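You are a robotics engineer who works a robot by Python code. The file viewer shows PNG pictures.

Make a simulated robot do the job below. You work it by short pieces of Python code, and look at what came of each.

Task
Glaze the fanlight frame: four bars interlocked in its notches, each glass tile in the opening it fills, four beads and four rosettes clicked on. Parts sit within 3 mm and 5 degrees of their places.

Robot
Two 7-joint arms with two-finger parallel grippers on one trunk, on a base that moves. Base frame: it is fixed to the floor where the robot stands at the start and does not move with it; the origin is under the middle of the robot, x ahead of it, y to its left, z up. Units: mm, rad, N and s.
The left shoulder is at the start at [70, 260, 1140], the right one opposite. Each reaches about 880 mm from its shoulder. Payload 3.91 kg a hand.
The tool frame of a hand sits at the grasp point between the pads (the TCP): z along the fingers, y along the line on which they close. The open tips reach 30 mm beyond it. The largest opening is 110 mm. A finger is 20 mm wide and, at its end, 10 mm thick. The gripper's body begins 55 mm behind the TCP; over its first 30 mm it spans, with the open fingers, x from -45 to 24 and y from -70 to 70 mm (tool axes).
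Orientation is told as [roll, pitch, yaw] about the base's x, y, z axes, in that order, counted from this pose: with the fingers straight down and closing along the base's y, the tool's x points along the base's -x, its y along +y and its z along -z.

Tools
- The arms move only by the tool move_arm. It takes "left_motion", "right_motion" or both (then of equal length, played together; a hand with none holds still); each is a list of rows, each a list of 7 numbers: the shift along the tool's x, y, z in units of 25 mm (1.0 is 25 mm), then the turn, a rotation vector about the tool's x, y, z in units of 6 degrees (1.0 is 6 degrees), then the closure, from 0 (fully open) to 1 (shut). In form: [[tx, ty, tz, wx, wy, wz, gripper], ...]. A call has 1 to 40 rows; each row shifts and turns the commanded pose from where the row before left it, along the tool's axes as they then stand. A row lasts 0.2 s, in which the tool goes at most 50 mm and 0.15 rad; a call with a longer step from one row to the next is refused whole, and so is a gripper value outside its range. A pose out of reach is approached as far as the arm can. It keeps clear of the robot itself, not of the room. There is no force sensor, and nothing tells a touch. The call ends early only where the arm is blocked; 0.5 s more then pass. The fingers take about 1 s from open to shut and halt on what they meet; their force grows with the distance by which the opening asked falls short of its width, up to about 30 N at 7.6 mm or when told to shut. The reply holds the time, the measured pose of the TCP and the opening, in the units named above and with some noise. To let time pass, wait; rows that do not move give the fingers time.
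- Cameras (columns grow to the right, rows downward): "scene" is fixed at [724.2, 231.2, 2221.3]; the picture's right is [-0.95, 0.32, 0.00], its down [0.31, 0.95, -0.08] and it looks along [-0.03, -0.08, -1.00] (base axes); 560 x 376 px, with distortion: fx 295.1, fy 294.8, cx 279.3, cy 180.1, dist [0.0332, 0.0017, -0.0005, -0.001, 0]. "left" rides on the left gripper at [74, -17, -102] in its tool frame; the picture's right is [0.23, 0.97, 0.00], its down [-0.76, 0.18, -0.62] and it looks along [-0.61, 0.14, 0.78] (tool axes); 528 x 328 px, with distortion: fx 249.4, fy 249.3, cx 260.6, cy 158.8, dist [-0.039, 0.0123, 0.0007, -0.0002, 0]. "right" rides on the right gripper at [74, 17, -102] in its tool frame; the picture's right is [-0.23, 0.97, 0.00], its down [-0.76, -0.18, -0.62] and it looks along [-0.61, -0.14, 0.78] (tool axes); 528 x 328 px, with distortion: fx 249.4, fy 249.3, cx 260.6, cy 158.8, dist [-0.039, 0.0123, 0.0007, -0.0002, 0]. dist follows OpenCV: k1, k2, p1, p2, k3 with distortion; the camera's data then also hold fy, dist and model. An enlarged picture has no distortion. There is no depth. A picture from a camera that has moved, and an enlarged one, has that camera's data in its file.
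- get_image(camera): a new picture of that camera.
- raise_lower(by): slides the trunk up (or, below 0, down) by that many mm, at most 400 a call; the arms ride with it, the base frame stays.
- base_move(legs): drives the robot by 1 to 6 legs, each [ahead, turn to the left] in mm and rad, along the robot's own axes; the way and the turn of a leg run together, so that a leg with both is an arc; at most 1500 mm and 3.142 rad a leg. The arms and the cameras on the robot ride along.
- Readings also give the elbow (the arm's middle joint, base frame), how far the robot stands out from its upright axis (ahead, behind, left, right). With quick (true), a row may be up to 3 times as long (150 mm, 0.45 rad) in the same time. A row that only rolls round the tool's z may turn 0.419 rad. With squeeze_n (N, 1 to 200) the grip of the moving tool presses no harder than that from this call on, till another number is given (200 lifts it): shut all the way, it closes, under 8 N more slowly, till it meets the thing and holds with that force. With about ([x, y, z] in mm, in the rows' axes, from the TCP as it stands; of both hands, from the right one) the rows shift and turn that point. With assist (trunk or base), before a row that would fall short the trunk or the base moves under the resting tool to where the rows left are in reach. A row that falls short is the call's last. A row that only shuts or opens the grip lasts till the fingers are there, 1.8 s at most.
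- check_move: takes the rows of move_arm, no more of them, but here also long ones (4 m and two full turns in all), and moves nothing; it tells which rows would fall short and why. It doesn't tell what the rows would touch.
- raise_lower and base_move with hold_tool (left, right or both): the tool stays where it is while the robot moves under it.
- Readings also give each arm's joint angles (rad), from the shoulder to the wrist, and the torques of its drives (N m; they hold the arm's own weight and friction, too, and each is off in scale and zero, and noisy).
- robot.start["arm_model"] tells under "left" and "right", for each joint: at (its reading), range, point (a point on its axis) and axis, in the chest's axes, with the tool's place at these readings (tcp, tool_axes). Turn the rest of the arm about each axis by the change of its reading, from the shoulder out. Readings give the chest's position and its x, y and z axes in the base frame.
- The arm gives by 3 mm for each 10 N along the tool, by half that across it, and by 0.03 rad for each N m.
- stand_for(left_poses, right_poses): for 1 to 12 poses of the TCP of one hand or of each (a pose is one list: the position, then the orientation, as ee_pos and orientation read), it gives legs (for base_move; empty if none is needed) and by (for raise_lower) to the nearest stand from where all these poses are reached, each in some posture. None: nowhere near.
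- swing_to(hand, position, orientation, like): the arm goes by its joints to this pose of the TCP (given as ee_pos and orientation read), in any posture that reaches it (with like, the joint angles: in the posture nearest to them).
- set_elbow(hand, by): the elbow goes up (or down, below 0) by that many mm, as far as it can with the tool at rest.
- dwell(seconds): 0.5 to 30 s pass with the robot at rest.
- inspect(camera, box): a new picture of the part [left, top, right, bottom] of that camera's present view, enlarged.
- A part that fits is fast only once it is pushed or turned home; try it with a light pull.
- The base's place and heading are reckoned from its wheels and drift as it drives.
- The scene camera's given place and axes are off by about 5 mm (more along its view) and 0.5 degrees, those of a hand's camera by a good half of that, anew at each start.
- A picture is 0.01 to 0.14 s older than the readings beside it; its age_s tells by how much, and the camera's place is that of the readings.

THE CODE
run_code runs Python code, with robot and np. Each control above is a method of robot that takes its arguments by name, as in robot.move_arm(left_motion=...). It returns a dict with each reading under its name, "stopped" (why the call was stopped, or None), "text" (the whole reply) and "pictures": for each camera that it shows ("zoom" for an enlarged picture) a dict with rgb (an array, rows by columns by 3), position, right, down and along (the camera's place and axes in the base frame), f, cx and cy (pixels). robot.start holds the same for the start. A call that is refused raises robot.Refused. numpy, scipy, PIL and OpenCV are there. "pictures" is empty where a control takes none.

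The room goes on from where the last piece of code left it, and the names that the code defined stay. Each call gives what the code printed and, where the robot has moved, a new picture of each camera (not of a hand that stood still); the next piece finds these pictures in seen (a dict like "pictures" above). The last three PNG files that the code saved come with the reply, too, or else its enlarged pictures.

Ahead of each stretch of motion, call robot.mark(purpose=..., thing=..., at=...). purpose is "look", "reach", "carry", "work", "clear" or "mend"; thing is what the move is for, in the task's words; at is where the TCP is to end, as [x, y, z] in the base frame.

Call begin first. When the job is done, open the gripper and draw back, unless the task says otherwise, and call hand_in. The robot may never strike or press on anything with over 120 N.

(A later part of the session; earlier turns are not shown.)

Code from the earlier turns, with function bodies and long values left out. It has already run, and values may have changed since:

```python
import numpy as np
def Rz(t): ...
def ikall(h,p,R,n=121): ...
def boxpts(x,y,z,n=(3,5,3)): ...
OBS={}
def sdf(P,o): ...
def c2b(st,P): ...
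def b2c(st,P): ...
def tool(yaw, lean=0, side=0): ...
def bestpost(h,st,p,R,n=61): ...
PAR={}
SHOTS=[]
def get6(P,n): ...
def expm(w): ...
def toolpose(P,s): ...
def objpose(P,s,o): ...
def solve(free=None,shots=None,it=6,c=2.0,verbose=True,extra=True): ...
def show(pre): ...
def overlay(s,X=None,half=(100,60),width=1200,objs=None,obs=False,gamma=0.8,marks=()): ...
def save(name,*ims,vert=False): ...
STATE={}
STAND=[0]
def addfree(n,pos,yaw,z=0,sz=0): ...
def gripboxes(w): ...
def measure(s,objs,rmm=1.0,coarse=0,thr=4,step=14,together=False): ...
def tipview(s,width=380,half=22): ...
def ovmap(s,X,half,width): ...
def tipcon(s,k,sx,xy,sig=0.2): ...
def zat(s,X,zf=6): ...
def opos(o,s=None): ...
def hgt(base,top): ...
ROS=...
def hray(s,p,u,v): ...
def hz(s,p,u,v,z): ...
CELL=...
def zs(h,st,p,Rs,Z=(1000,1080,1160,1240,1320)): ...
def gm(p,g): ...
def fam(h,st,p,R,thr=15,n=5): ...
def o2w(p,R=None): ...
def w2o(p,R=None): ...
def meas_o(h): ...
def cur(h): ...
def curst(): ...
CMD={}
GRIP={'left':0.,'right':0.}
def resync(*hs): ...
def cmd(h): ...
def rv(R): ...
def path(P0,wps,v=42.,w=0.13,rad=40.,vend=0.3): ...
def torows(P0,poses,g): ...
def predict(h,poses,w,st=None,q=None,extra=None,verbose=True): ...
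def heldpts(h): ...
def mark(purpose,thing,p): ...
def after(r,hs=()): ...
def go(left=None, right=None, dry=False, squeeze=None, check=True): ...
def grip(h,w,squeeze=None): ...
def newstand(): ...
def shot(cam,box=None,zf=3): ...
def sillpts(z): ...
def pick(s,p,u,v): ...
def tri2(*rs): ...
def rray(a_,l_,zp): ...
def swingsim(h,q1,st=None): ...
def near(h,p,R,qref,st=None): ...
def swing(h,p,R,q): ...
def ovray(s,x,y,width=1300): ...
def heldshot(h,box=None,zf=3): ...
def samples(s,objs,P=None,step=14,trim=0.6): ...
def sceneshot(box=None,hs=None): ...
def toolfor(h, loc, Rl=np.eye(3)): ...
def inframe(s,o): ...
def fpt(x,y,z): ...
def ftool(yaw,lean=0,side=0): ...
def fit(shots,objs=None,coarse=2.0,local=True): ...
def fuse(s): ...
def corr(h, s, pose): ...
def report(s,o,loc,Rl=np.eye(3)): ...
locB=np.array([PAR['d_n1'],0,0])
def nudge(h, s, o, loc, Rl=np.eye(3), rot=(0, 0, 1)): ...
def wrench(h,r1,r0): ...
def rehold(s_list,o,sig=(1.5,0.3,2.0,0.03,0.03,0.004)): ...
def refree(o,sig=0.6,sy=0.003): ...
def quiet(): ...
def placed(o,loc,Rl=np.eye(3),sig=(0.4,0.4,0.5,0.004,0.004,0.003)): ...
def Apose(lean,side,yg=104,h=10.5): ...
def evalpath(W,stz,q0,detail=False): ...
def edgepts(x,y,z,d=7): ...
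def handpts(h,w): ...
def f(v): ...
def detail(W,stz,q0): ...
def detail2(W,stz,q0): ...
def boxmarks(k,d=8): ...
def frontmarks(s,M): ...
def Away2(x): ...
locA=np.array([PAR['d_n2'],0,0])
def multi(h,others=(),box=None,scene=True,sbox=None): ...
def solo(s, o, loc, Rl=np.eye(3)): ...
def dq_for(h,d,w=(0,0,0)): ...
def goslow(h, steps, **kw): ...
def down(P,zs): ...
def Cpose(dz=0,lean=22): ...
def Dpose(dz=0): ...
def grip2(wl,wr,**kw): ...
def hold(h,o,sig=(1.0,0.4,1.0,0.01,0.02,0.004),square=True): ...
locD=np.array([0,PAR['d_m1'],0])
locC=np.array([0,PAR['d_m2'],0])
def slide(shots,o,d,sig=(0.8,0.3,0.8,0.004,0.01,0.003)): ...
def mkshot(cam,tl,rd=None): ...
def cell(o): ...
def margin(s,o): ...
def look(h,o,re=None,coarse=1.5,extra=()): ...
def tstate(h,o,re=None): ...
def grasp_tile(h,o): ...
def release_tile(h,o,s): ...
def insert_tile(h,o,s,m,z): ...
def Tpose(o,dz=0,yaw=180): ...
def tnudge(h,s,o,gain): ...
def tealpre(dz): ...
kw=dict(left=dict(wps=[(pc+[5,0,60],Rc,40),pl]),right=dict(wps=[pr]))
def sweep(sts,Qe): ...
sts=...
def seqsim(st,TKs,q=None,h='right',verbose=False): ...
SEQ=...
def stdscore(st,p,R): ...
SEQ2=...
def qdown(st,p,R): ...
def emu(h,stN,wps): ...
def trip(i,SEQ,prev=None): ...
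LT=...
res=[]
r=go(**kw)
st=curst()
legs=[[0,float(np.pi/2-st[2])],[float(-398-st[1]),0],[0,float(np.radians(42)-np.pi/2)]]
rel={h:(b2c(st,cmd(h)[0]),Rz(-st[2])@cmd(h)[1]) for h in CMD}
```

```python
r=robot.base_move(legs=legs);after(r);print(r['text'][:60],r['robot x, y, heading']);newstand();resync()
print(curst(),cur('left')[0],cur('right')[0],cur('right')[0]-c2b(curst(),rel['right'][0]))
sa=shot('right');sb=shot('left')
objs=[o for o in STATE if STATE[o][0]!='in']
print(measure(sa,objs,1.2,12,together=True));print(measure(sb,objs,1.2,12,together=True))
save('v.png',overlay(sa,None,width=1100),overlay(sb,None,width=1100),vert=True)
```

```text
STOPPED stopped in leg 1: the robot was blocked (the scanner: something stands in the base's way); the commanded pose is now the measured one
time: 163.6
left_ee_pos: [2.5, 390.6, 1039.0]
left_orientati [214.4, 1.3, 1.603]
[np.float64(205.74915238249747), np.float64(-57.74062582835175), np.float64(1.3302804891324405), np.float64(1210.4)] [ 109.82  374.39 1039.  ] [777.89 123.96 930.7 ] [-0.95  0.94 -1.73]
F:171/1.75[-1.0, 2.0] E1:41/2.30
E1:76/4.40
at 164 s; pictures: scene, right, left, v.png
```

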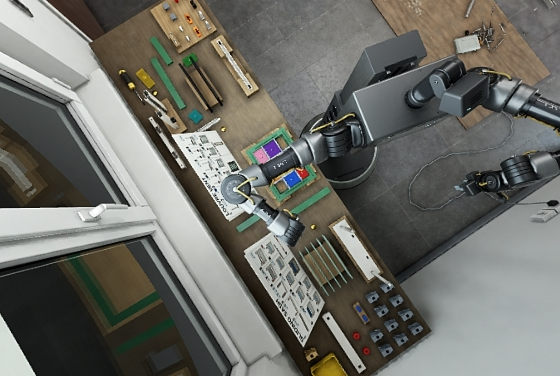

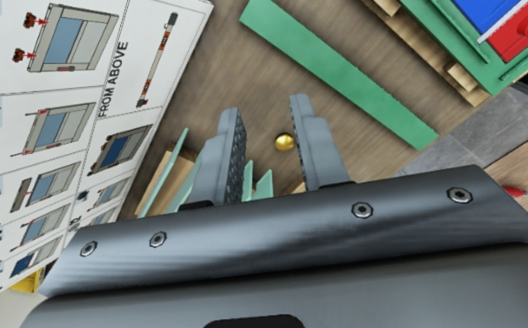

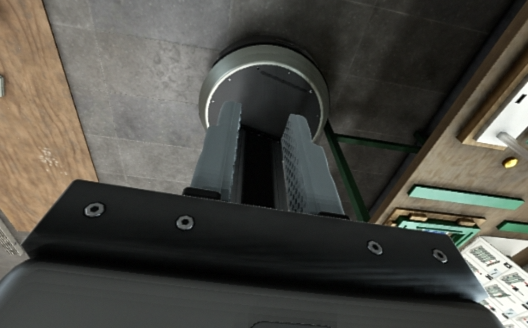

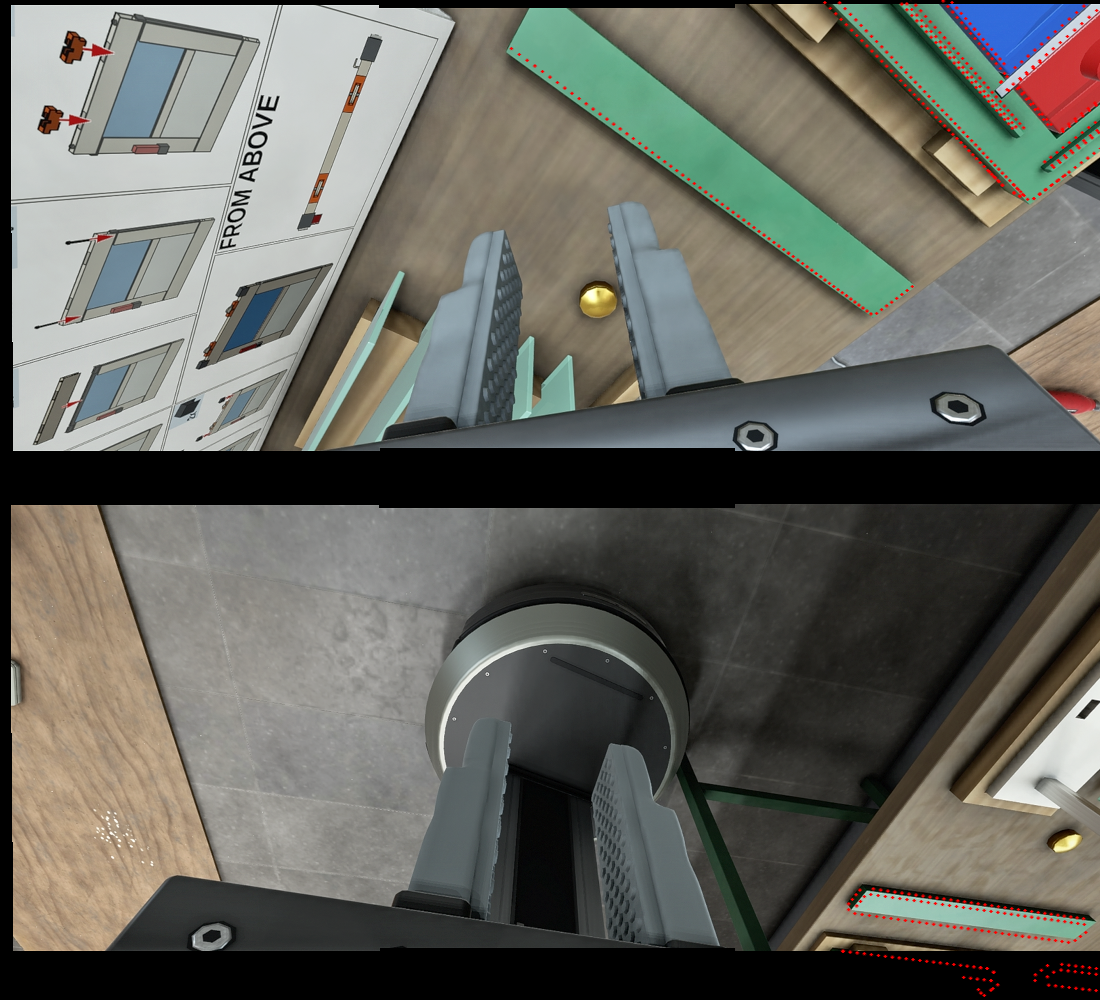

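```python
print(r['text']);st=curst()
for s in (sa,sb): s['obs']={}
X=np.array([500,-110,60.]);zat(sb,X,4)
P=np.array([[a_,l_,0] for a_ in (524,552) for l_ in (-115,-143)],float);ring=c2b(st[:3]+[0],np.array([[284*np.cos(u),284*np.sin(u),0] for u in np.linspace(0,6.28,90)]))
ss=shot('scene',(290,90,420,200))
save('v.png',overlay(sb,[350,-80,60],(420,330),800,objs=[],gamma=0.55,marks=[P,ring]),overlay(ss,[230,-60,60],(420,400),700,objs=[],gamma=0.6,marks=[P,ring]))
```

```text
time: 163.6
left_ee_pos: [2.5, 390.6, 1039.0]
left_orientation: [0.006, 0.003, -1.345]
left_width: 27.9
left_joint angles: [2.096, 0.527, -1.908, 2.342, -1.208, 0.278, 0.408]
left_joint torques: [16.7, -3.05, 4.74, -2.56, -0.09, 0.12, -0.06]
left_elbow: [-226.1, 355.4, 1374.9]
right_ee_pos: [713.6, 332.5, 930.7]
right_orientation: [0.005, 0.001, 2.654]
right_width: 28.2
right_joint angles: [2.421, 1.504, -2.525, 2.217, -1.459, -0.021, 1.208]
right_joint torques: [9.65, -13.83, 6.88, 0.65, 0.11, -0.08, -0.1]
right_elbow: [842.7, 137.9, 1227.7]
trunk travel left (down, up): [-721.0, 219.0]
robot x, y, heading: [214.4, 1.3, 1.603]
stands out: [492.0, 284.0, 497.0, 709.0]
chest position: [213.0, 1.2, 1210.4]
chest axes: [[-0.0366, 0.9993, -0.0001], [-0.9993, -0.0366, 0.0001], [0.0001, 0.0001, 1.0]]
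stopped in leg 1: the robot was blocked (the scanner: something stands in the base's way); the commanded pose is now the measured one
at 164 s; pictures: v.png
```

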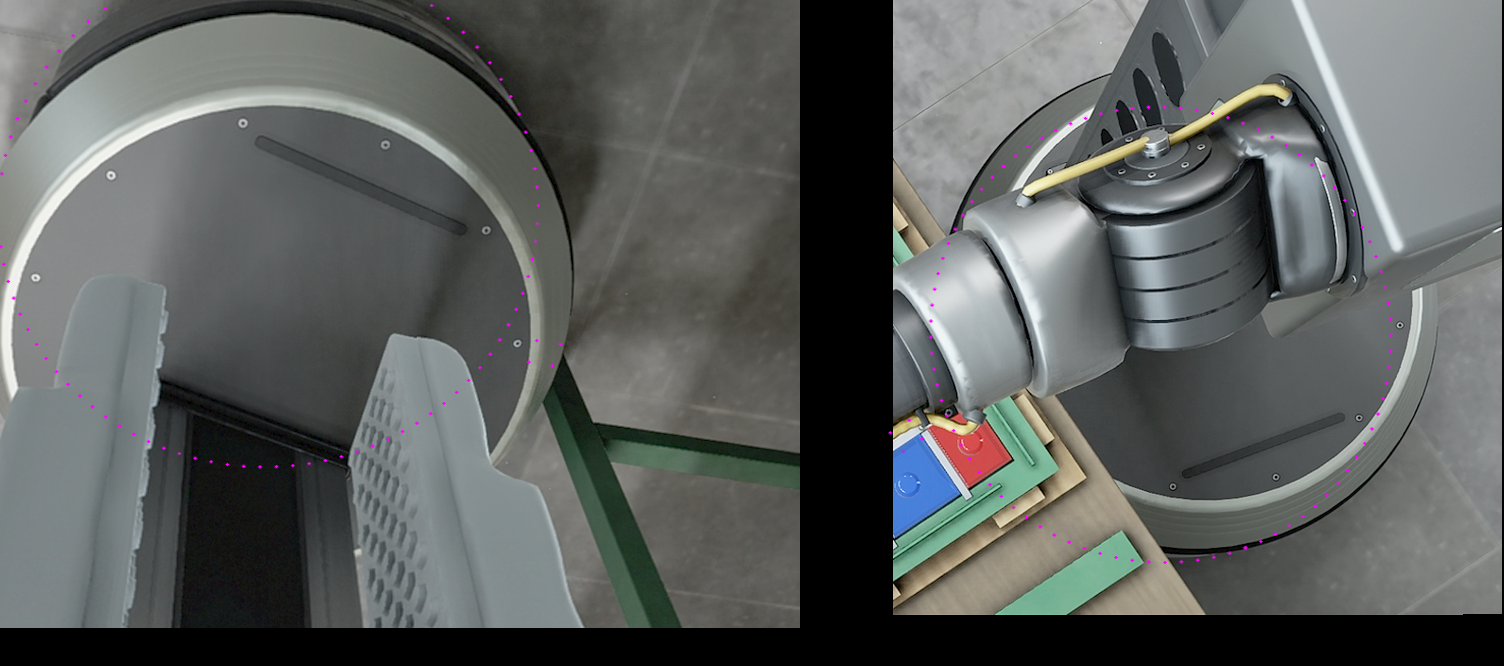

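```python
st=curst();h0=st[2];h1=np.radians(42)
Lr,Ff=np.linalg.solve([[-np.cos(h0),np.cos(h1)],[-np.sin(h0),np.sin(h1)]],[208-st[0],-398-st[1]]);print(Lr,Ff)
e=np.array(st[:2])-Lr*np.array([np.cos(h0),np.sin(h0)])
sts=[[*(np.array(st[:2])-t_*Lr*np.array([np.cos(h0),np.sin(h0)])),h0,st[3]] for t_ in np.linspace(0,1,15)]+[[*e,t_,st[3]] for t_ in np.linspace(h0,h1,12)]+[[*(e+t_*Ff*np.array([np.cos(h1),np.sin(h1)])),h1,st[3]] for t_ in np.linspace(0,1,8)]
sweep(sts,{h:np.array(r[h+'_joint angles']) for h in ('left','right')})
r=robot.base_move(legs=[[float(-Lr),0],[0,float(h1-h0)],[float(Ff),0]]);after(r);print(r['time'],r['robot x, y, heading']);newstand();resync()
print(curst(),cur('left')[0],cur('right')[0])
sa=shot('right');sb=shot('left')
objs=[o for o in STATE if STATE[o][0]!='in']
print(measure(sa,objs,1.2,12,together=True));print(measure(sb,objs,1.2,12,together=True))
save('v.png',overlay(sa,None,width=1100),overlay(sb,None,width=1100),vert=True)
```

```text
452.3191459356844 148.0127617634182
left (117, 'trunk') (np.float64(273.3), 'post2')
right (168, 'LV') (np.float64(41.3), 'plates')
169.7 [310.5, -336.9, 0.985]
[np.float64(204.93911692970215), np.float64(-408.9178372794441), np.float64(0.7130742398199675), np.float64(1211.3)] [ 376.31   -1.25 1040.7 ] [ 777.11 -590.8   932.1 ]
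teal:45/3.72
F:248/1.67[1.8, -2.2]
at 170 s; pictures: scene, right, left, v.png
```

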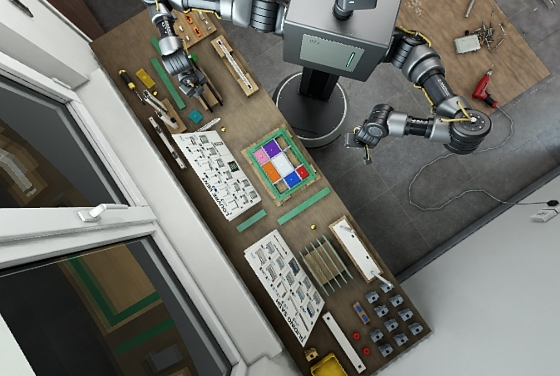

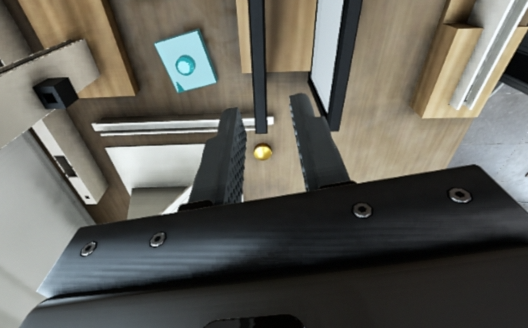

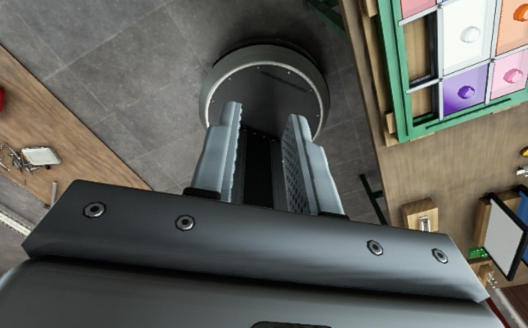

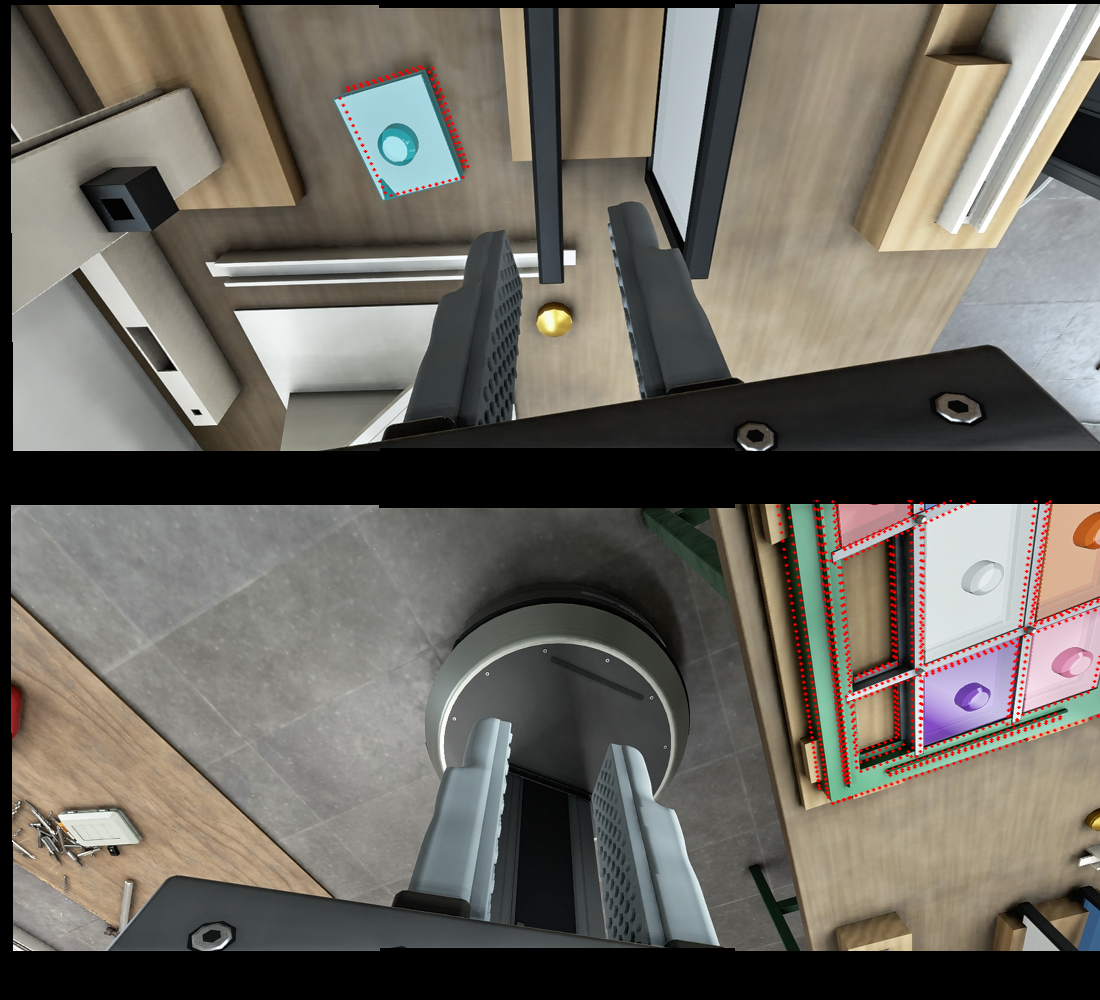

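```python
stk='st%d_'%STAND[0]
solve(free=lambda k:k.startswith(stk),shots=[sa,sb],verbose=False,extra=False)
for n in range(2):
    print(measure(sa,list(STATE),0.9,2 if n==0 else 0),measure(sb,list(STATE),0.9,1.5 if n==0 else 0,together=True))
    solve(free=lambda k:k.startswith((stk,'sh%d_'%sa['id'],'sh%d_'%sb['id'])),shots=[sa,sb],verbose=False,extra=False)
show(stk);print(curst())
p0,R0_=cmd('right')
kw=dict(right=dict(wps=[Tpose('teal',125,90)+(30,),Tpose('teal',0,90)],w=36,vend=0.2))
mark('reach','teal tile',Tpose('teal',0,90)[0])
r=go(**kw)
def grasp_tile(h,o):
    s=shot(h);objs=[k for k in s['state'] if s['state'][k][0]=='free']
    for c in (3,0):
        m=measure(s,objs,0.9,c);solve(free=lambda k:k.startswith(('st%d_'%STAND[0],'sh%d_'%s['id'],o+'.')),verbose=False,it=3)
    tp,tR=toolpose(PAR,s);p,R=opos(o);d=R.T@(tp+tR[:,2]*30-p);print(m,o,'tips',d)
    assert abs(d[:2]).max()<4.5 and d[2]<12.5
    r=grip(h,0);hold(h,o,(0.8,0.8,0.6,0.008,0.008,0.015),square=False);s=look(h,o,coarse=2.5);print();return s
s=grasp_tile('right','teal');show(stk)
p0,R0_=cmd('right');pT,RT=toolfor('right',cell('teal')+[0,0,12])
kw=dict(right=dict(wps=[(p0+[0,0,70],R0_,30),(np.array([775,-440,860.]),tool(96),40),(pT+[0,0,30],RT,25),(pT,RT)],tail=(-4,-7,-7)))
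go(**kw,dry=True);quiet()
```

```text
teal:58/0.38[-0.0, -0.0] F:243/0.16[0.1, 0.1] A:32/0.39 B:77/0.06 C:24/0.44 D:50/0.08 red:8/0.63 white:37/0.08 orange:18/0.40 purple:17/0.71 pink:9/0.08
teal:58/0.28 F:242/0.18 A:32/0.29 B:77/0.11 C:24/0.13 D:50/0.17 red:12/0.96 white:37/0.16 orange:18/0.33 purple:20/0.69 pink:9/0.15
st3_0=-1.00(0.38) st3_1=-1.82(0.37) st3_2=0.55(0.42) st3_3=-0.0021(0.0008) st3_4=-0.0002(0.0008) st3_5=-0.0048(0.0007)
[np.float64(201.7363197123913), np.float64(-407.25634466273885), np.float64(0.7075780640263136), np.float64(1212.3456101005777)]
 right 8 rows; arm 43 prof1@7; hand 15 plates@6; ikerr 0.0; jm 0.05; q [ 1.74  1.19 -2.51  1.68 -0.79 -0.01  0.95]
 t=171.7 right at [ 861.7 -581.1  783.3] err [ 1.7 -1.5  1.5] [-1.5 -3.1  1. ] w 36.1 q [ 1.52  1.26 -2.15  1.66 -0.94 -0.07  0.87] clr 40 prof1
teal:52/0.17 teal tips [ 2.89 -1.45 10.08]
 t=172.5 right at [ 861.8 -580.9  783.4] err [ 1.6 -1.3  2. ] [-4.9 -1.8  1. ] w 18.9 q [ 1.52  1.26 -2.15  1.65 -0.94 -0.07  0.87] clr 39 prof1
 shot 124 teal:49/0.10 
st3_0=-1.01(0.10) st3_1=-1.83(0.12) st3_2=0.55(0.18) st3_3=-0.0014(0.0007) st3_4=0.0002(0.0007) st3_5=-0.0044(0.0004)
 right 21 rows; arm 32 trunk@19; hand 16 plates@0; ikerr 0.1; jm 0.24; q [ 1.47 -0.14 -2.06  0.75 -1.17  0.27  1.69]
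 check: every row is in reach
at 173 s; pictures: scene, right
```

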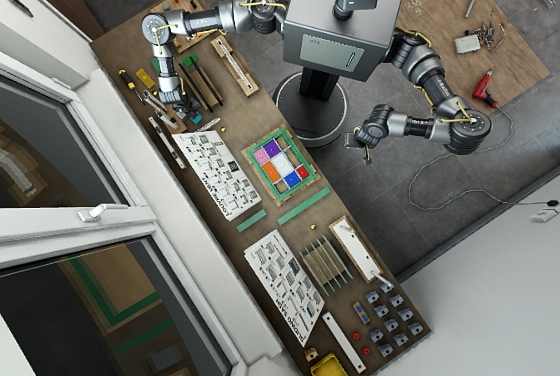

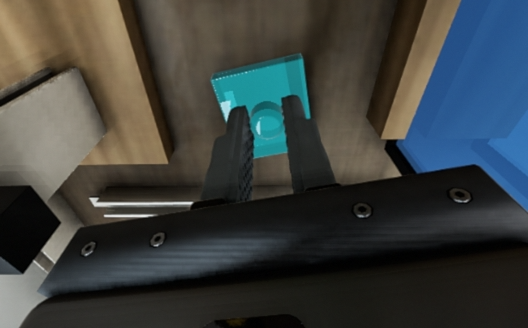

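```python
mark('carry','teal tile',toolfor('right',cell('teal')+[0,0,-10])[0])
r=go(**kw)
s,m,z=tstate('right','teal');solve(free=lambda k:k.startswith((stk,'sh12','in')),verbose=False,it=3);report(s,'teal',cell('teal'));m,z=margin(s,'teal');print(m);show(stk)
save('v.png',overlay(s,None,width=1000))
```

```text
right 21 rows; arm 32 trunk@19; hand 16 plates@0; ikerr 0.1; jm 0.24; q [ 1.47 -0.14 -2.06  0.75 -1.17  0.27  1.69]
 t=176.9 right at [705.2 -41.  812.8] err [ 1.7  1.  -1.7] [-3.9 -3.7  2.1] w 18.9 q [ 1.47 -0.14 -2.02  0.74 -1.2   0.24  1.67] clr 32 trunk
 shot 125 F:192/0.30 teal:49/0.11 teal off [0.46 1.26 3.54] rot mrad [-1.9 -2.2  1.6]
   margin [ 0.4  -0.38] corners z [3.54 3.64 3.43 3.54]
teal off [0.44 1.24 3.66] rot mrad [-2.4 -2.4  2.8]
[ 0.39 -0.4 ]
st3_0=-1.36(0.26) st3_1=-1.87(0.25) st3_2=-0.20(0.28) st3_3=-0.0022(0.0007) st3_4=-0.0005(0.0007) st3_5=-0.0028(0.0005)
at 177 s; pictures: scene, right, v.png
```

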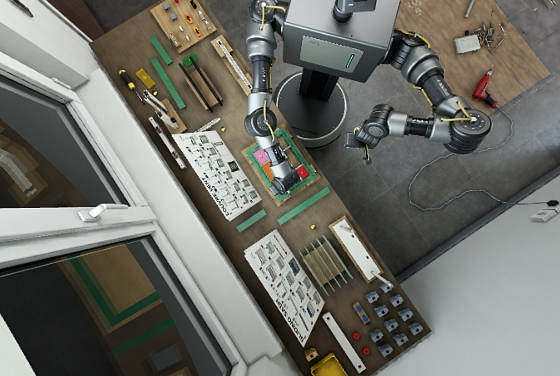

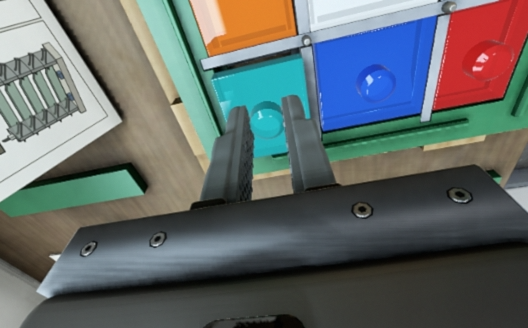

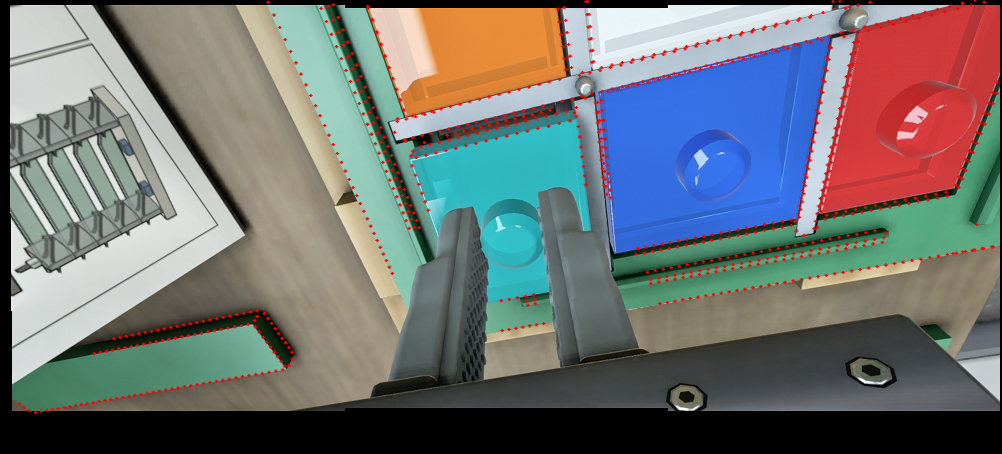

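```python
def refresh(shots,objs=None,frame=True):
    if frame: refree('F')
    for o in objs or [o for o in STATE if STATE[o][0]=='in']:
        k=STATE[o];v=get6(PAR,k[1]);sg=(0.5,0.5,0.25,0.003,0.003,0.004) if o in 'ABCD' else (0.8,0.8,0.4,0.005,0.005,0.015)
        placed(o,k[2]+v[:3],expm(v[3:])@k[3],sg)
    for s in shots:
        for o in s['state']:
            if o=='F' or s['state'][o][0]=='in': s['state'][o]=STATE[o]
    keys=tuple(STATE[o][1] for o in STATE if o=='F' or STATE[o][0] in('in','held'))+tuple('sh%d_'%s['id'] for s in shots)
    for c in (1.0,0,0):
        ms=[measure(s,[o for o in s['state'] if o=='F' or s['state'][o][0]!='free'],0.8 if c else 0.6,c) for s in shots];solve(free=lambda k:k.startswith(keys),shots=shots,verbose=False,extra=False)
    print(ms)
s2=sceneshot(hs=s);refresh([s,s2])
for o,l_ in (('A',locA),('B',locB),('C',locC),('D',locD)): report(s,o,l_)
def cell(o):
    # centre of the opening between the bars as they lie now
    d=dict(state=STATE);x,y=CELL[o];pa=[inframe(d,b)[0][0] for b in 'BA'];pl=[inframe(d,b)[0][1] for b in 'DC']
    xs=[-87,pa[0]-3,pa[0]+3,pa[1]-3,pa[1]+3,87];ys=[-124,pl[0]-3,pl[0]+3,pl[1]-3,pl[1]+3,124];i=[-65,-4,61].index(x);j=[-88,6,94].index(y)
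    return np.array([(xs[2*i]+xs[2*i+1])/2,(ys[2*j]+ys[2*j+1])/2,0.])
report(s,'teal',cell('teal'));m,z=margin(s,'teal');print(m,z,cell('teal'))
mark('work','teal tile',toolfor('right',cell('teal')+[0,0,-10])[0])
ok=insert_tile('right','teal',s,m,z);ok=ok or (inframe(SHOTS[-1],'teal')[0][2]<-7.8);print(ok)
if ok:
    release_tile('right','teal',SHOTS[-1]);pc,Rc=cmd('right')
    kw=dict(right=dict(wps=[(pc+[0,0,55],Rc,25),(np.array([770,-470,925.]),tool(125),80),(np.array([850,-800,925.]),tool(170),50),Tpose('yellow',85)+(30,),Tpose('yellow',0)],w=36,wfrom=1,vend=0.2))
    go(**kw,dry=True)
quiet()
```

```text
['F:223/0.07 A:21/0.05 B:42/0.05 C:73/0.04 red:49/0.03 blue:77/0.08 teal:49/0.05 white:26/0.01 orange:30/0.03', 'F:117/0.12 C:2/0.09 D:7/0.03 red:7/0.01 pink:1/0.06']
A off [  0.38  -0.04 -15.56] rot mrad [0.4 5.4 1.1]
B off [  0.1    0.03 -15.55] rot mrad [-0.5  1.5 -0.1]
C off [  0.25  -0.33 -15.65] rot mrad [7.5 1.9 0.7]
D off [  0.03   0.24 -15.52] rot mrad [ 0.6 -0.6  0.5]
teal off [0.07 1.35 3.03] rot mrad [-0.8 -1.5  0.5]
[ 0.83 -0.44] [3.05 3.1  2.97 3.02] [61.23 93.86  0.  ]
 t=177.3 right at [704.5 -41.2 812.9] err [ 1.5  1.4 -0.3] [-1.9 -3.8  0.1] w 18.9 q [ 1.47 -0.13 -2.02  0.75 -1.2   0.24  1.67] clr 32 trunk
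 shot 127 F:262/0.06 teal:49/0.08 teal off [0.64 0.06 2.75] rot mrad [ 1.6 -1.8 -1.4]
   margin [0.23 0.83] corners z [2.84 2.75 2.75 2.66]
 t=178.0 right at [702.7 -43.3 811.5] err [ 0.1 -0.6 -1.4] [-3.9 -3.7  2.1] w 18.9 q [ 1.47 -0.13 -2.02  0.75 -1.2   0.24  1.67] clr 32 trunk
 shot 128 F:229/0.05 teal:49/0.06 teal off [-0.68  0.02  2.07] rot mrad [ 2.  -0.4 -1.1]
   margin [0.19 0.87] corners z [2.14 2.02 2.12 2.  ]
 t=178.5 right at [704.5 -43.4 813.1] err [ 1.5 -0.7 -0.2] [-3.9 -3.7  0.1] w 18.9 q [ 1.47 -0.13 -2.02  0.75 -1.2   0.24  1.67] clr 33 trunk
 shot 129 F:260/0.05 teal:49/0.04 teal off [ 0.29 -0.4   2.49] rot mrad [ 3.6  0.1 -1.8]
   margin [0.57 0.47] corners z [2.59 2.38 2.6  2.39]
 t=179.4 right at [703.7 -42.5 808. ] err [ 0.8  0.1 -0. ] [-3.9 -3.7  2.1] w 18.9 q [ 1.46 -0.14 -2.02  0.74 -1.2   0.24  1.67] clr 32 trunk
 shot 130 F:199/0.05 teal:49/0.18 teal off [-0.16 -0.3  -2.12] rot mrad [ 6.   7.  -1.5]
   margin [0.7  0.58] corners z [-2.12 -2.47 -1.77 -2.12]
 t=180.3 right at [702.4 -41.6 798.5] err [-0.5  0.9 -0.8] [-1.9 -2.8  2.1] w 18.9 q [ 1.44 -0.15 -2.04  0.71 -1.19  0.24  1.65] clr 30 trunk
 shot 131 F:150/0.06 teal:17/0.08 teal off [  0.23   0.23 -10.86] rot mrad [24.6  6.1 -2.5]
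   margin [0.6  0.63] corners z [-10.3  -11.73  -9.99 -11.42]
True
 t=181.4 right at [702.2 -41.9 798.1] err [-0.7  0.5 -1.2] [-1.9 -2.8  2.1] w 27.9 q [ 1.44 -0.15 -2.04  0.71 -1.19  0.24  1.65] clr 30 trunk
 right 28 rows; arm 33 trunk@0; hand 3 sill@24; ikerr 66.9; jm 0.05; q [-0.89  1.77 -0.33  1.08 -0.32  0.54 -0.98]
 check: right hand would fall short: row 17, 18, 19, 20, 21, 22, 23, 24 (row 17: joint 3, 5 at its end (1 is at the shoulder); short by 35.0 mm and 0.087 rad; another posture of the arm reaches the last pose; with assist the robot looks for a place from which the rows are in reach)
at 181 s; pictures: scene, right
```

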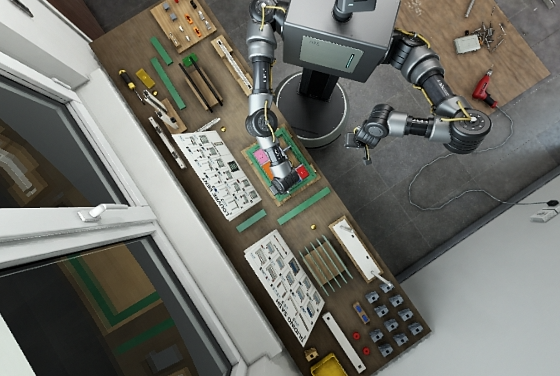

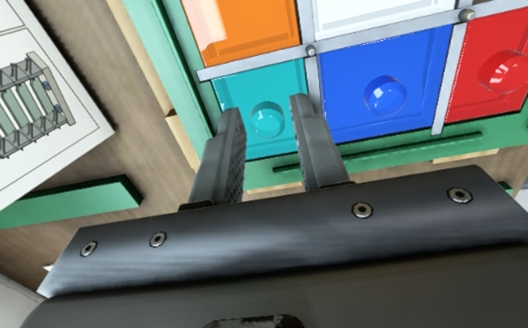

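```python
import glob
import inspect as _i
import types
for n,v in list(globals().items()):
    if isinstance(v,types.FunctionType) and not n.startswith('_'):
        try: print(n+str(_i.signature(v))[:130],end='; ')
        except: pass
print()
for k,o in OBS.items(): print(k,np.round(o[0],0),np.round(o[2],0),np.round(rv(o[1])*57.3,0))
print(STATE.keys()); print({k:v[0] for k,v in STATE.items()}); print(ROS); print(CELL)
show(('b_','t_','e_','E','f_'))
```

```text
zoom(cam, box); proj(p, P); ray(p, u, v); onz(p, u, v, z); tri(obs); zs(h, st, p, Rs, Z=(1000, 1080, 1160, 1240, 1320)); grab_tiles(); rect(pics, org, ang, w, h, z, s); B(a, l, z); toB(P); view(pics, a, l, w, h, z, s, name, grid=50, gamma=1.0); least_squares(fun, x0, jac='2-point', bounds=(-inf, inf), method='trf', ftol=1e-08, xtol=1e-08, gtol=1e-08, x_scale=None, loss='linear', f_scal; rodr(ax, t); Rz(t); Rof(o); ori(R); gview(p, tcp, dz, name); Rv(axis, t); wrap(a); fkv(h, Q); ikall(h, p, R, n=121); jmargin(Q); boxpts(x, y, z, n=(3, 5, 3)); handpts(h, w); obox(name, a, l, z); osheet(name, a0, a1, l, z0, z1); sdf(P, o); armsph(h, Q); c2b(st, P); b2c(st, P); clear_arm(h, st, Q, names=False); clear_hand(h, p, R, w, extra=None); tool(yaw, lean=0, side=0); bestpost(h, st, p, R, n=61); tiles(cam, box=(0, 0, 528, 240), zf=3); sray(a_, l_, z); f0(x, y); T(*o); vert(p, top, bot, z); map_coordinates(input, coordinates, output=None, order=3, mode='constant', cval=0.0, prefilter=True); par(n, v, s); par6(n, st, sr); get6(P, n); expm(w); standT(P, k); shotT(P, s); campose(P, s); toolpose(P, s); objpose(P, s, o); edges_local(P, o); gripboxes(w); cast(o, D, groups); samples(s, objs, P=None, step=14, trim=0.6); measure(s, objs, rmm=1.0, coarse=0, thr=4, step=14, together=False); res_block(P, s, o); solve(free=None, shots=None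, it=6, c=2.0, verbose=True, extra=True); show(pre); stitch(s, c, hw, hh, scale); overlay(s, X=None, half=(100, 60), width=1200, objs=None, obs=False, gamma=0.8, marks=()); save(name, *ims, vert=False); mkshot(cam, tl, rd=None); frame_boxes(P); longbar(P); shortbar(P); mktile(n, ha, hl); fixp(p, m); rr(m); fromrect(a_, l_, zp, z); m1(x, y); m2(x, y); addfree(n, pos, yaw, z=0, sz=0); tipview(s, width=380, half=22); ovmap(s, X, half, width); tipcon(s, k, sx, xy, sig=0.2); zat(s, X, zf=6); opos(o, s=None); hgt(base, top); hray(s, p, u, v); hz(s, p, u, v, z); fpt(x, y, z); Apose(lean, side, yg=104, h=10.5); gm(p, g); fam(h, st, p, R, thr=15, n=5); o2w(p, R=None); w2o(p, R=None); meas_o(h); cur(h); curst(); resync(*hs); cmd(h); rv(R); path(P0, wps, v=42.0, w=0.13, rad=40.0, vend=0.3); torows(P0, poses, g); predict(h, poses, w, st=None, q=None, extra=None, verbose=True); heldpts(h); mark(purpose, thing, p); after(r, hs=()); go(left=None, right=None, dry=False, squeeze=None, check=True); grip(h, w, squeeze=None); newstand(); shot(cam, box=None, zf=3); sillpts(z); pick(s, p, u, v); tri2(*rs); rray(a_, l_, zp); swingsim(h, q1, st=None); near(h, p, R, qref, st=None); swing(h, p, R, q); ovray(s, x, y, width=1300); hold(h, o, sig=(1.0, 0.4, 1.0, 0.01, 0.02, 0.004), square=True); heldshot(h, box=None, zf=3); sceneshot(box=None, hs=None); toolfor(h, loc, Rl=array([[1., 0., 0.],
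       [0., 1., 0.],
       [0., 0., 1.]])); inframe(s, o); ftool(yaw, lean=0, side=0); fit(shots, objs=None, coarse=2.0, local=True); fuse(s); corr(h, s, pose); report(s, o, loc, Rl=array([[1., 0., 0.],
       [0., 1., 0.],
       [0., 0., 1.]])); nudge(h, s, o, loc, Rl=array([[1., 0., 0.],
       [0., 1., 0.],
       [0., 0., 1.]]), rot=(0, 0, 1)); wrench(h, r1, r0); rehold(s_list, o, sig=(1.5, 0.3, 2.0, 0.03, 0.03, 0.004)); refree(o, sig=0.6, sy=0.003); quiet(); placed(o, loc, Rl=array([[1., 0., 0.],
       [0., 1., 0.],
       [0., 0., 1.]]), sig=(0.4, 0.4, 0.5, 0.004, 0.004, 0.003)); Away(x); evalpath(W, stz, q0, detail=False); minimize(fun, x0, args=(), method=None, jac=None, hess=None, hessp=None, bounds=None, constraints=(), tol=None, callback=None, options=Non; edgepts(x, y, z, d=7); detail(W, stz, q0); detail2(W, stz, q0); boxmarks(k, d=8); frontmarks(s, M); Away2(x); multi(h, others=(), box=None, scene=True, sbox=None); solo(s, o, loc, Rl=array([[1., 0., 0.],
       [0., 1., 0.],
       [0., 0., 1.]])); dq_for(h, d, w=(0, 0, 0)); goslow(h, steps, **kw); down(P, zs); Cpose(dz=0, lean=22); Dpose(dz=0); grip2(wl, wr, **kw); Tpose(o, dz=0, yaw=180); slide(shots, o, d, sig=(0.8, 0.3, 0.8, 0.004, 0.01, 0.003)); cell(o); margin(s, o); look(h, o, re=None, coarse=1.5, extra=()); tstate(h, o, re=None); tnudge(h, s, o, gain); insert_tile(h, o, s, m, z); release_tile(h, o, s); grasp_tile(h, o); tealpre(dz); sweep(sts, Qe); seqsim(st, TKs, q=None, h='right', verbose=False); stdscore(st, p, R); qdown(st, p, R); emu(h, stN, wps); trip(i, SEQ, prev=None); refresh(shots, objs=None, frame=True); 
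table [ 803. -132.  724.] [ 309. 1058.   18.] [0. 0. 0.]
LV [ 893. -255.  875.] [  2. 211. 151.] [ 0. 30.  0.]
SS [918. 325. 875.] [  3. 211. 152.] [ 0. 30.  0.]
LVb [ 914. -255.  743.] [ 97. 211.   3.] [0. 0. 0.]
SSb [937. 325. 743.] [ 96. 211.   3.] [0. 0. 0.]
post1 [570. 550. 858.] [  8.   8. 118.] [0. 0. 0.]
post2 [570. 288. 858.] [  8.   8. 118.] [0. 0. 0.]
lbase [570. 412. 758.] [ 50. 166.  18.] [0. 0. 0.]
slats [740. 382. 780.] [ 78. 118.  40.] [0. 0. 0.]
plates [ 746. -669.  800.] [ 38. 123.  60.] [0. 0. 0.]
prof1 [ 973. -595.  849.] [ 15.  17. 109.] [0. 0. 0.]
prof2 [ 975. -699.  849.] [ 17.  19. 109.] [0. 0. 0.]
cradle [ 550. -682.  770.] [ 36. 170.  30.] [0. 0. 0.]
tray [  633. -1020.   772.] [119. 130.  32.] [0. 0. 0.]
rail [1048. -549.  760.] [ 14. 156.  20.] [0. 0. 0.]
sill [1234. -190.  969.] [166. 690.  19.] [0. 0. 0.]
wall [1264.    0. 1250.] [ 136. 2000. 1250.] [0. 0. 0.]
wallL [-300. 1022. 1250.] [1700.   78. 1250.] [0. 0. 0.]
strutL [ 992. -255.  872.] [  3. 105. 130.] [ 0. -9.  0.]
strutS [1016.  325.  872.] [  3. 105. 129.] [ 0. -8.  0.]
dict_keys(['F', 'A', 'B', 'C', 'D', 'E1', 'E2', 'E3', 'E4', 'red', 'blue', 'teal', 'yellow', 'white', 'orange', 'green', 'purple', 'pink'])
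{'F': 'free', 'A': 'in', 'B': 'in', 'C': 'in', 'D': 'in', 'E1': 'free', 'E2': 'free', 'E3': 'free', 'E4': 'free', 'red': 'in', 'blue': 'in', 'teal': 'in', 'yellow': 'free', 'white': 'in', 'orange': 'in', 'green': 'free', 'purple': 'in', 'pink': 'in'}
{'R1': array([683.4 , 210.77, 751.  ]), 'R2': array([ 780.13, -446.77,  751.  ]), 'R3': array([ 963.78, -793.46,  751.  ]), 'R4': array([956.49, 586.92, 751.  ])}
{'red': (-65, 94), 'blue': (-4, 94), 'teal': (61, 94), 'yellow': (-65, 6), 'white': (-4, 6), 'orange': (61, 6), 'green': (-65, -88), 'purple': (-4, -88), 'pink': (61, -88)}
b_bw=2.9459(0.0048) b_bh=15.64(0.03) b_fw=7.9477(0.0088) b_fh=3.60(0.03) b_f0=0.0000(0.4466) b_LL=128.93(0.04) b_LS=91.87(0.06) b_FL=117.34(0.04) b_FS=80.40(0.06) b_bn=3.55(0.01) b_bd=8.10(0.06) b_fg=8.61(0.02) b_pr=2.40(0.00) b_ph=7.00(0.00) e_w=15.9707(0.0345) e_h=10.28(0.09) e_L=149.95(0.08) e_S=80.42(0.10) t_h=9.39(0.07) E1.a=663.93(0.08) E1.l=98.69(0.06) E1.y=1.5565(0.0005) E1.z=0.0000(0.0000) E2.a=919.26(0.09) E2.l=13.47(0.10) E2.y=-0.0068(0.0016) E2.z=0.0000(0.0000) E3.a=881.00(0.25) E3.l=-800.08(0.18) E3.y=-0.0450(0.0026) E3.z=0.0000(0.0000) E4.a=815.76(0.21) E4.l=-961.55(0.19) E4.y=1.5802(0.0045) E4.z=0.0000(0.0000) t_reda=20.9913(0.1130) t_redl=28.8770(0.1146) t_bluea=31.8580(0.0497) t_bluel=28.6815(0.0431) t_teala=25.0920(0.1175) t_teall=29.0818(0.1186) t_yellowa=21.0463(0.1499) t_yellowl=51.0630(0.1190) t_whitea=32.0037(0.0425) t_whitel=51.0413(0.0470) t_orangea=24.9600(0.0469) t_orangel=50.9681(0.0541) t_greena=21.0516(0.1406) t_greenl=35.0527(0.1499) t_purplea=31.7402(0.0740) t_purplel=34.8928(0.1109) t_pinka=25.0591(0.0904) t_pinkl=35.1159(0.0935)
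at 181 s; pictures: none, as the robot has not moved
```

```python
def tipclr(poses,w=28,extra=None):
    P=np.vstack([boxpts((-10,10),(k*w/2,k*(w/2+11)),(0,30),(2,2,3)) for k in (1,-1)])
    if extra is not None: P=np.vstack([P,extra])
    out=[]
    for i,(p,R) in enumerate(poses):
        X=P@R.T+p;d={k:sdf(X,o).min() for k,o in OBS.items() if k!='table'};k=min(d,key=d.get);out.append((round(float(d[k]),1),k,i))
    return min(out)
p0,R0_=cmd('right');print(p0)
for yw,via in ((90,[(770,-420,895),(850,-620,895),(900,-830,880)]),(135,[(770,-420,895),(850,-620,895),(900,-830,880)]),(90,[(790,-470,895),(870,-700,885)])):
    W=[(p0+[0,0,45],R0_,25)]+[(np.array(v,float),tool(90+(yw+7-90)*(i+1)/len(via)),80) for i,v in enumerate(via)]+[(*Tpose('yellow',45,yw),35),Tpose('yellow',0,yw)]
    try:
        PS=go(right=dict(wps=W,v=48),dry=True);print(tipclr(PS['right']))
    except Exception as e: print('E',e)
```

```text
[702.95 -42.43 799.35]
 right 23 rows; arm 34 trunk@0; hand 16 plates@12; ikerr 0.1; jm 0.06; q [ 1.08  1.23 -2.2   0.42 -0.73  0.83  0.22]
 check: every row is in reach
(16.4, 'plates', 12)
 right 23 rows; arm 34 trunk@0; hand 14 plates@11; ikerr 0.1; jm 0.06; q [ 1.1   1.24 -2.24  0.45 -0.7   0.83 -0.53]
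 check: every row is in reach
(13.7, 'plates', 11)
 right 23 rows; arm 34 trunk@0; hand 9 plates@12; ikerr 0.1; jm 0.09; q [ 1.08  1.23 -2.2   0.42 -0.73  0.83  0.22]
 check: every row is in reach
(9.1, 'plates', 12)
at 181 s; pictures: scene
```

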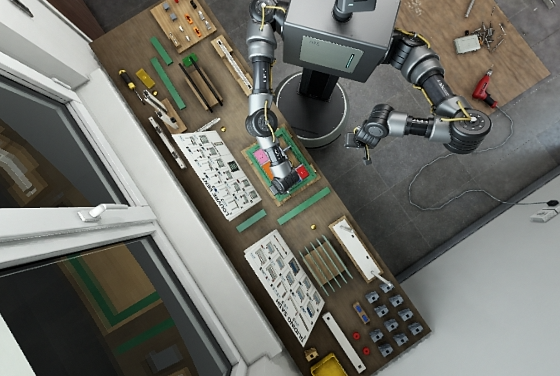

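```python
W=[(p0+[0,0,45],R0_,25),(np.array([805,-420,900.]),tool(92),80),(np.array([865,-620,895.]),tool(95),80),(np.array([905,-825,875.]),tool(97),60),Tpose('yellow',35,90)]
PS=go(right=dict(wps=W,v=48),dry=True);print(tipclr(PS['right']))
assert tipclr(PS['right'])[0]>14
mark('reach','yellow tile',Tpose('yellow',0,90)[0])
r=go(right=dict(wps=W,v=48))
s=shot('right');objs=['yellow','E3','E4','green']
print(measure(s,objs,0.9,5))
save('a.png',overlay(s,None,width=1300));quiet()
```

```text
right 22 rows; arm 34 trunk@0; hand 14 prof2@16; ikerr 0.1; jm 0.08; q [ 1.28  1.29 -2.26  0.5  -0.89  0.75  0.1 ]
 check: every row is in reach
(33.7, 'plates', 11)
 right 22 rows; arm 34 trunk@0; hand 14 prof2@16; ikerr 0.1; jm 0.08; q [ 1.28  1.29 -2.26  0.5  -0.89  0.75  0.1 ]
 t=186.6 right at [ 962.4 -885.4  814.8] err [ 0.9 -1.2 -2. ] [-1.7  3.6  0.8] w 27.9 q [ 1.29  1.29 -2.28  0.5  -0.88  0.76  0.11] clr 39 sill
yellow:70/0.83[0.2, 1.0] E3:68/0.60[0.2, 1.8] E4:51/0.93[0.8, 0.8] green:14/1.16[1.2, 0.6]
at 187 s; pictures: scene, right, a.png
```

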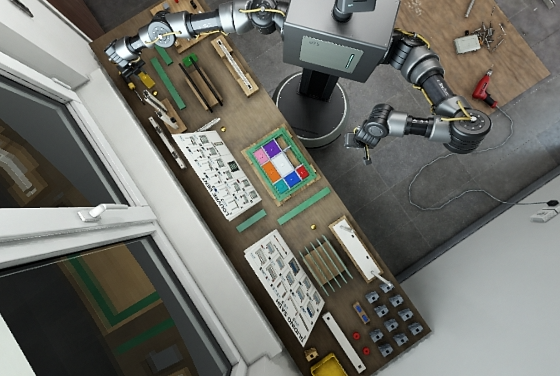

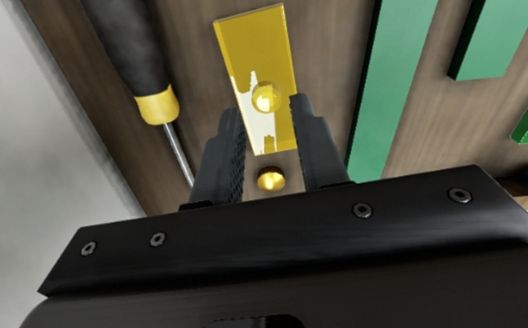

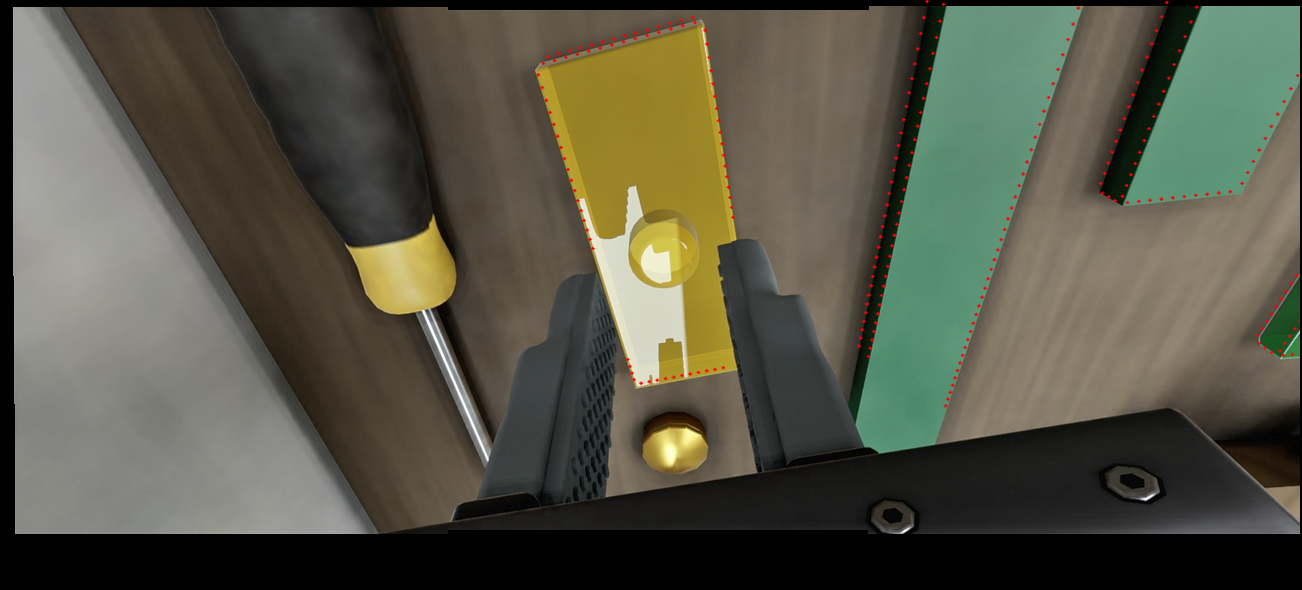

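```python
solve(free=lambda k:k.startswith(('sh%d_'%s['id'],'yellow.','E3.','E4.','green.')),verbose=False,it=3)
print(measure(s,objs,0.9));solve(free=lambda k:k.startswith(('sh%d_'%s['id'],'yellow.','E3.','E4.','green.')),verbose=False,it=3)
show(('sh%d_'%s['id'],'yellow.','E3.','E4.'))
tp,tR=toolpose(PAR,s);p,R=opos('yellow');print('tips',R.T@(tp+tR[:,2]*30-p))
P=corr('right',s,Tpose('yellow',0,90));print(P[0],Tpose('yellow',0,90)[0],cmd('right')[0])
import dis
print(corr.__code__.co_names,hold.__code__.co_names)
```

```text
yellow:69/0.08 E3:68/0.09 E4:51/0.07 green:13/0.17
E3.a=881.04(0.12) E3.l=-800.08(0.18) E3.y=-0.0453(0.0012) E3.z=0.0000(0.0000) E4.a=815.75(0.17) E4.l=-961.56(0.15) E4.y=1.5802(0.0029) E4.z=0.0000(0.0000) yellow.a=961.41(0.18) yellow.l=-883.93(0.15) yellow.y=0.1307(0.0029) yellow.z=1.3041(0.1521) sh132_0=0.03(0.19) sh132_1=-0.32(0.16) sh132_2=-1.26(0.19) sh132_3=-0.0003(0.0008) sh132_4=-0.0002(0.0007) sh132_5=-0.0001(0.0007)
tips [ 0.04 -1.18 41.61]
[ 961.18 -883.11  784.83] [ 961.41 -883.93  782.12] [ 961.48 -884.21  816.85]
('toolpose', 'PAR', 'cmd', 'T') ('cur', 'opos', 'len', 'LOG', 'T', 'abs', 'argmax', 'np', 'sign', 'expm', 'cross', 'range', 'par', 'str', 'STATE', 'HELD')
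at 187 s; pictures: none, as the robot has not moved
```

```python
r=go(right=dict(wps=[(P[0]+[0,0,0.5],P[1])],v=20),check=False)
s=grasp_tile('right','yellow');quiet()
print(cur('right')[0],objpose(PAR,s,'yellow')[0]);show('h%s'%'' if 0 else STATE['yellow'][1])
```

```text
t=187.9 right at [ 960.9 -884.2  785.5] err [-0.3 -1.1  0.2] [-2.1 -5.6  0. ] w 27.9 q [ 1.13  1.26 -2.22  0.47 -0.74  0.79  0.22] clr 39 sill
E3:72/0.13 E4:37/0.09 yellow:66/0.10 yellow tips [ 1.09 -0.39 11.92]
 t=188.7 right at [ 961.  -884.3  785.3] err [-0.2 -1.2  0.1] [-2.2 -4.6  0. ] w 18.7 q [ 1.13  1.26 -2.22  0.47 -0.74  0.8   0.22] clr 39 sill
 shot 134 yellow:58/0.04 
[ 960.96 -884.27  785.31] [ 962.01 -883.9   743.99]
h107yellow_0=-0.04(0.09) h107yellow_1=0.06(0.16) h107yellow_2=-0.98(0.25) h107yellow_3=0.0017(0.0076) h107yellow_4=-0.0014(0.0039) h107yellow_5=0.0035(0.0039)
at 189 s; pictures: scene, right
```

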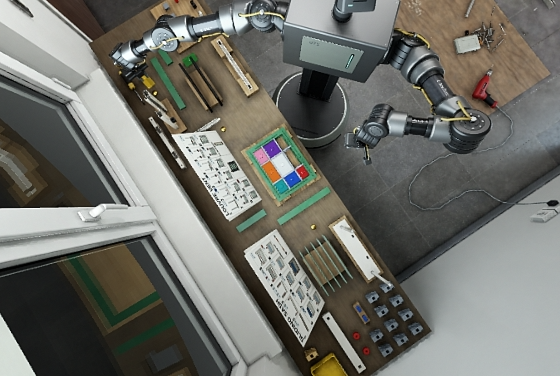

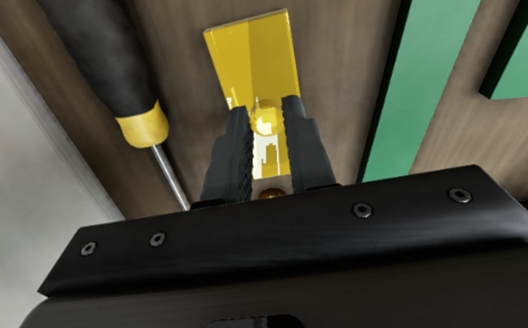

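```python
h='right';o='yellow';p0,R0_=cmd(h)
for Rl,ys in ((np.eye(3),(97,95,92)),(Rz(np.pi),(110,150,205))):
    Pf=toolfor(h,cell(o)+[0,0,27],Rl)
    W=[(p0+[0,0,45],R0_,25),(np.array([905,-825,880.]),tool(ys[0]),60),(np.array([865,-620,900.]),tool(ys[1]),80),(np.array([790,-420,895.]),tool(ys[2]),80),(Pf[0]+[0,0,25],Pf[1],25),Pf]
    try:
        PS=go(right=dict(wps=W,v=48,om=0.145,tail=(-8,-15,-19,-22,-22)),dry=True);print(tipclr(PS['right'],19,heldpts(h)),Pf[0])
    except Exception as e: print('E',e)
```

```text
right 27 rows; arm 39 sill@0; hand 15 plates@10; ikerr 0.0; jm 0.05; q [ 1.53  0.03 -1.97  1.63 -1.18 -0.06  2.31]
 check: every row is in reach
(15.2, 'plates', 10) [ 576.32 -128.28  837.7 ]
 right 30 rows; arm 39 sill@0; hand -0 plates@10; ikerr 0.0; jm 0.05; q [ 1.52  0.05 -1.95  1.62 -1.19 -0.07 -0.85]
 check: every row is in reach
(-0.0, 'plates', 10) [ 576.94 -127.76  837.7 ]
at 189 s; pictures: scene
```

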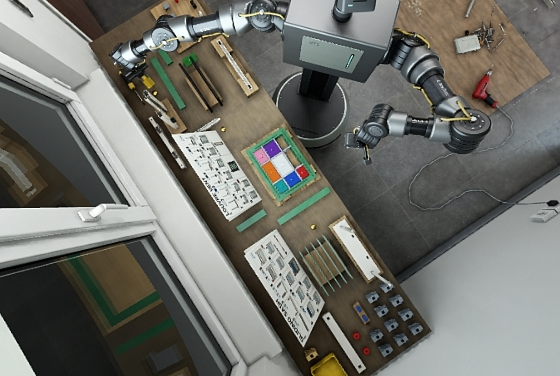

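```python
Pf=toolfor(h,cell(o)+[0,0,20])
W=[(p0+[0,0,45],R0_,25),(np.array([905,-825,885.]),tool(97),60),(np.array([870,-615,908.]),tool(95),80),(np.array([795,-420,900.]),tool(92),80),(Pf[0]+[0,0,25],Pf[1],25),Pf]
mv=dict(wps=W,v=48,om=0.145,tail=(-7,-12,-15,-15))
PS=go(right=mv,dry=True);print(tipclr(PS['right'],19,heldpts(h)))
mark('carry','yellow tile',toolfor(h,cell(o)+[0,0,-9.6])[0])
r=go(right=mv)
s,m,z=tstate(h,o,None)
save('a.png',overlay(s,fpt(-65,6,0),(110,70),1200));quiet()
```

```text
right 26 rows; arm 39 sill@0; hand 14 prof2@5; ikerr 0.1; jm 0.05; q [ 1.63 -0.02 -2.14  1.66 -1.    0.01  2.38]
 check: every row is in reach
(20.5, 'plates', 10)
 right 26 rows; arm 39 sill@0; hand 14 prof2@5; ikerr 0.1; jm 0.05; q [ 1.63 -0.02 -2.14  1.66 -1.    0.01  2.38]
 t=194.1 right at [ 578.2 -128.2  814.2] err [ 1.8  0.1 -1.5] [1.4 4.  2.1] w 18.7 q [ 1.52  0.04 -1.96  1.61 -1.18 -0.07  2.29] clr 56 trunk
 shot 135 F:252/0.14 yellow:58/0.03 yellow off [1.28 0.61 3.57] rot mrad [-0.7  3.4 -0.9]
   margin [-0.37  0.31] corners z [3.46 3.54 3.6  3.68]
at 194 s; pictures: scene, right, a.png
```

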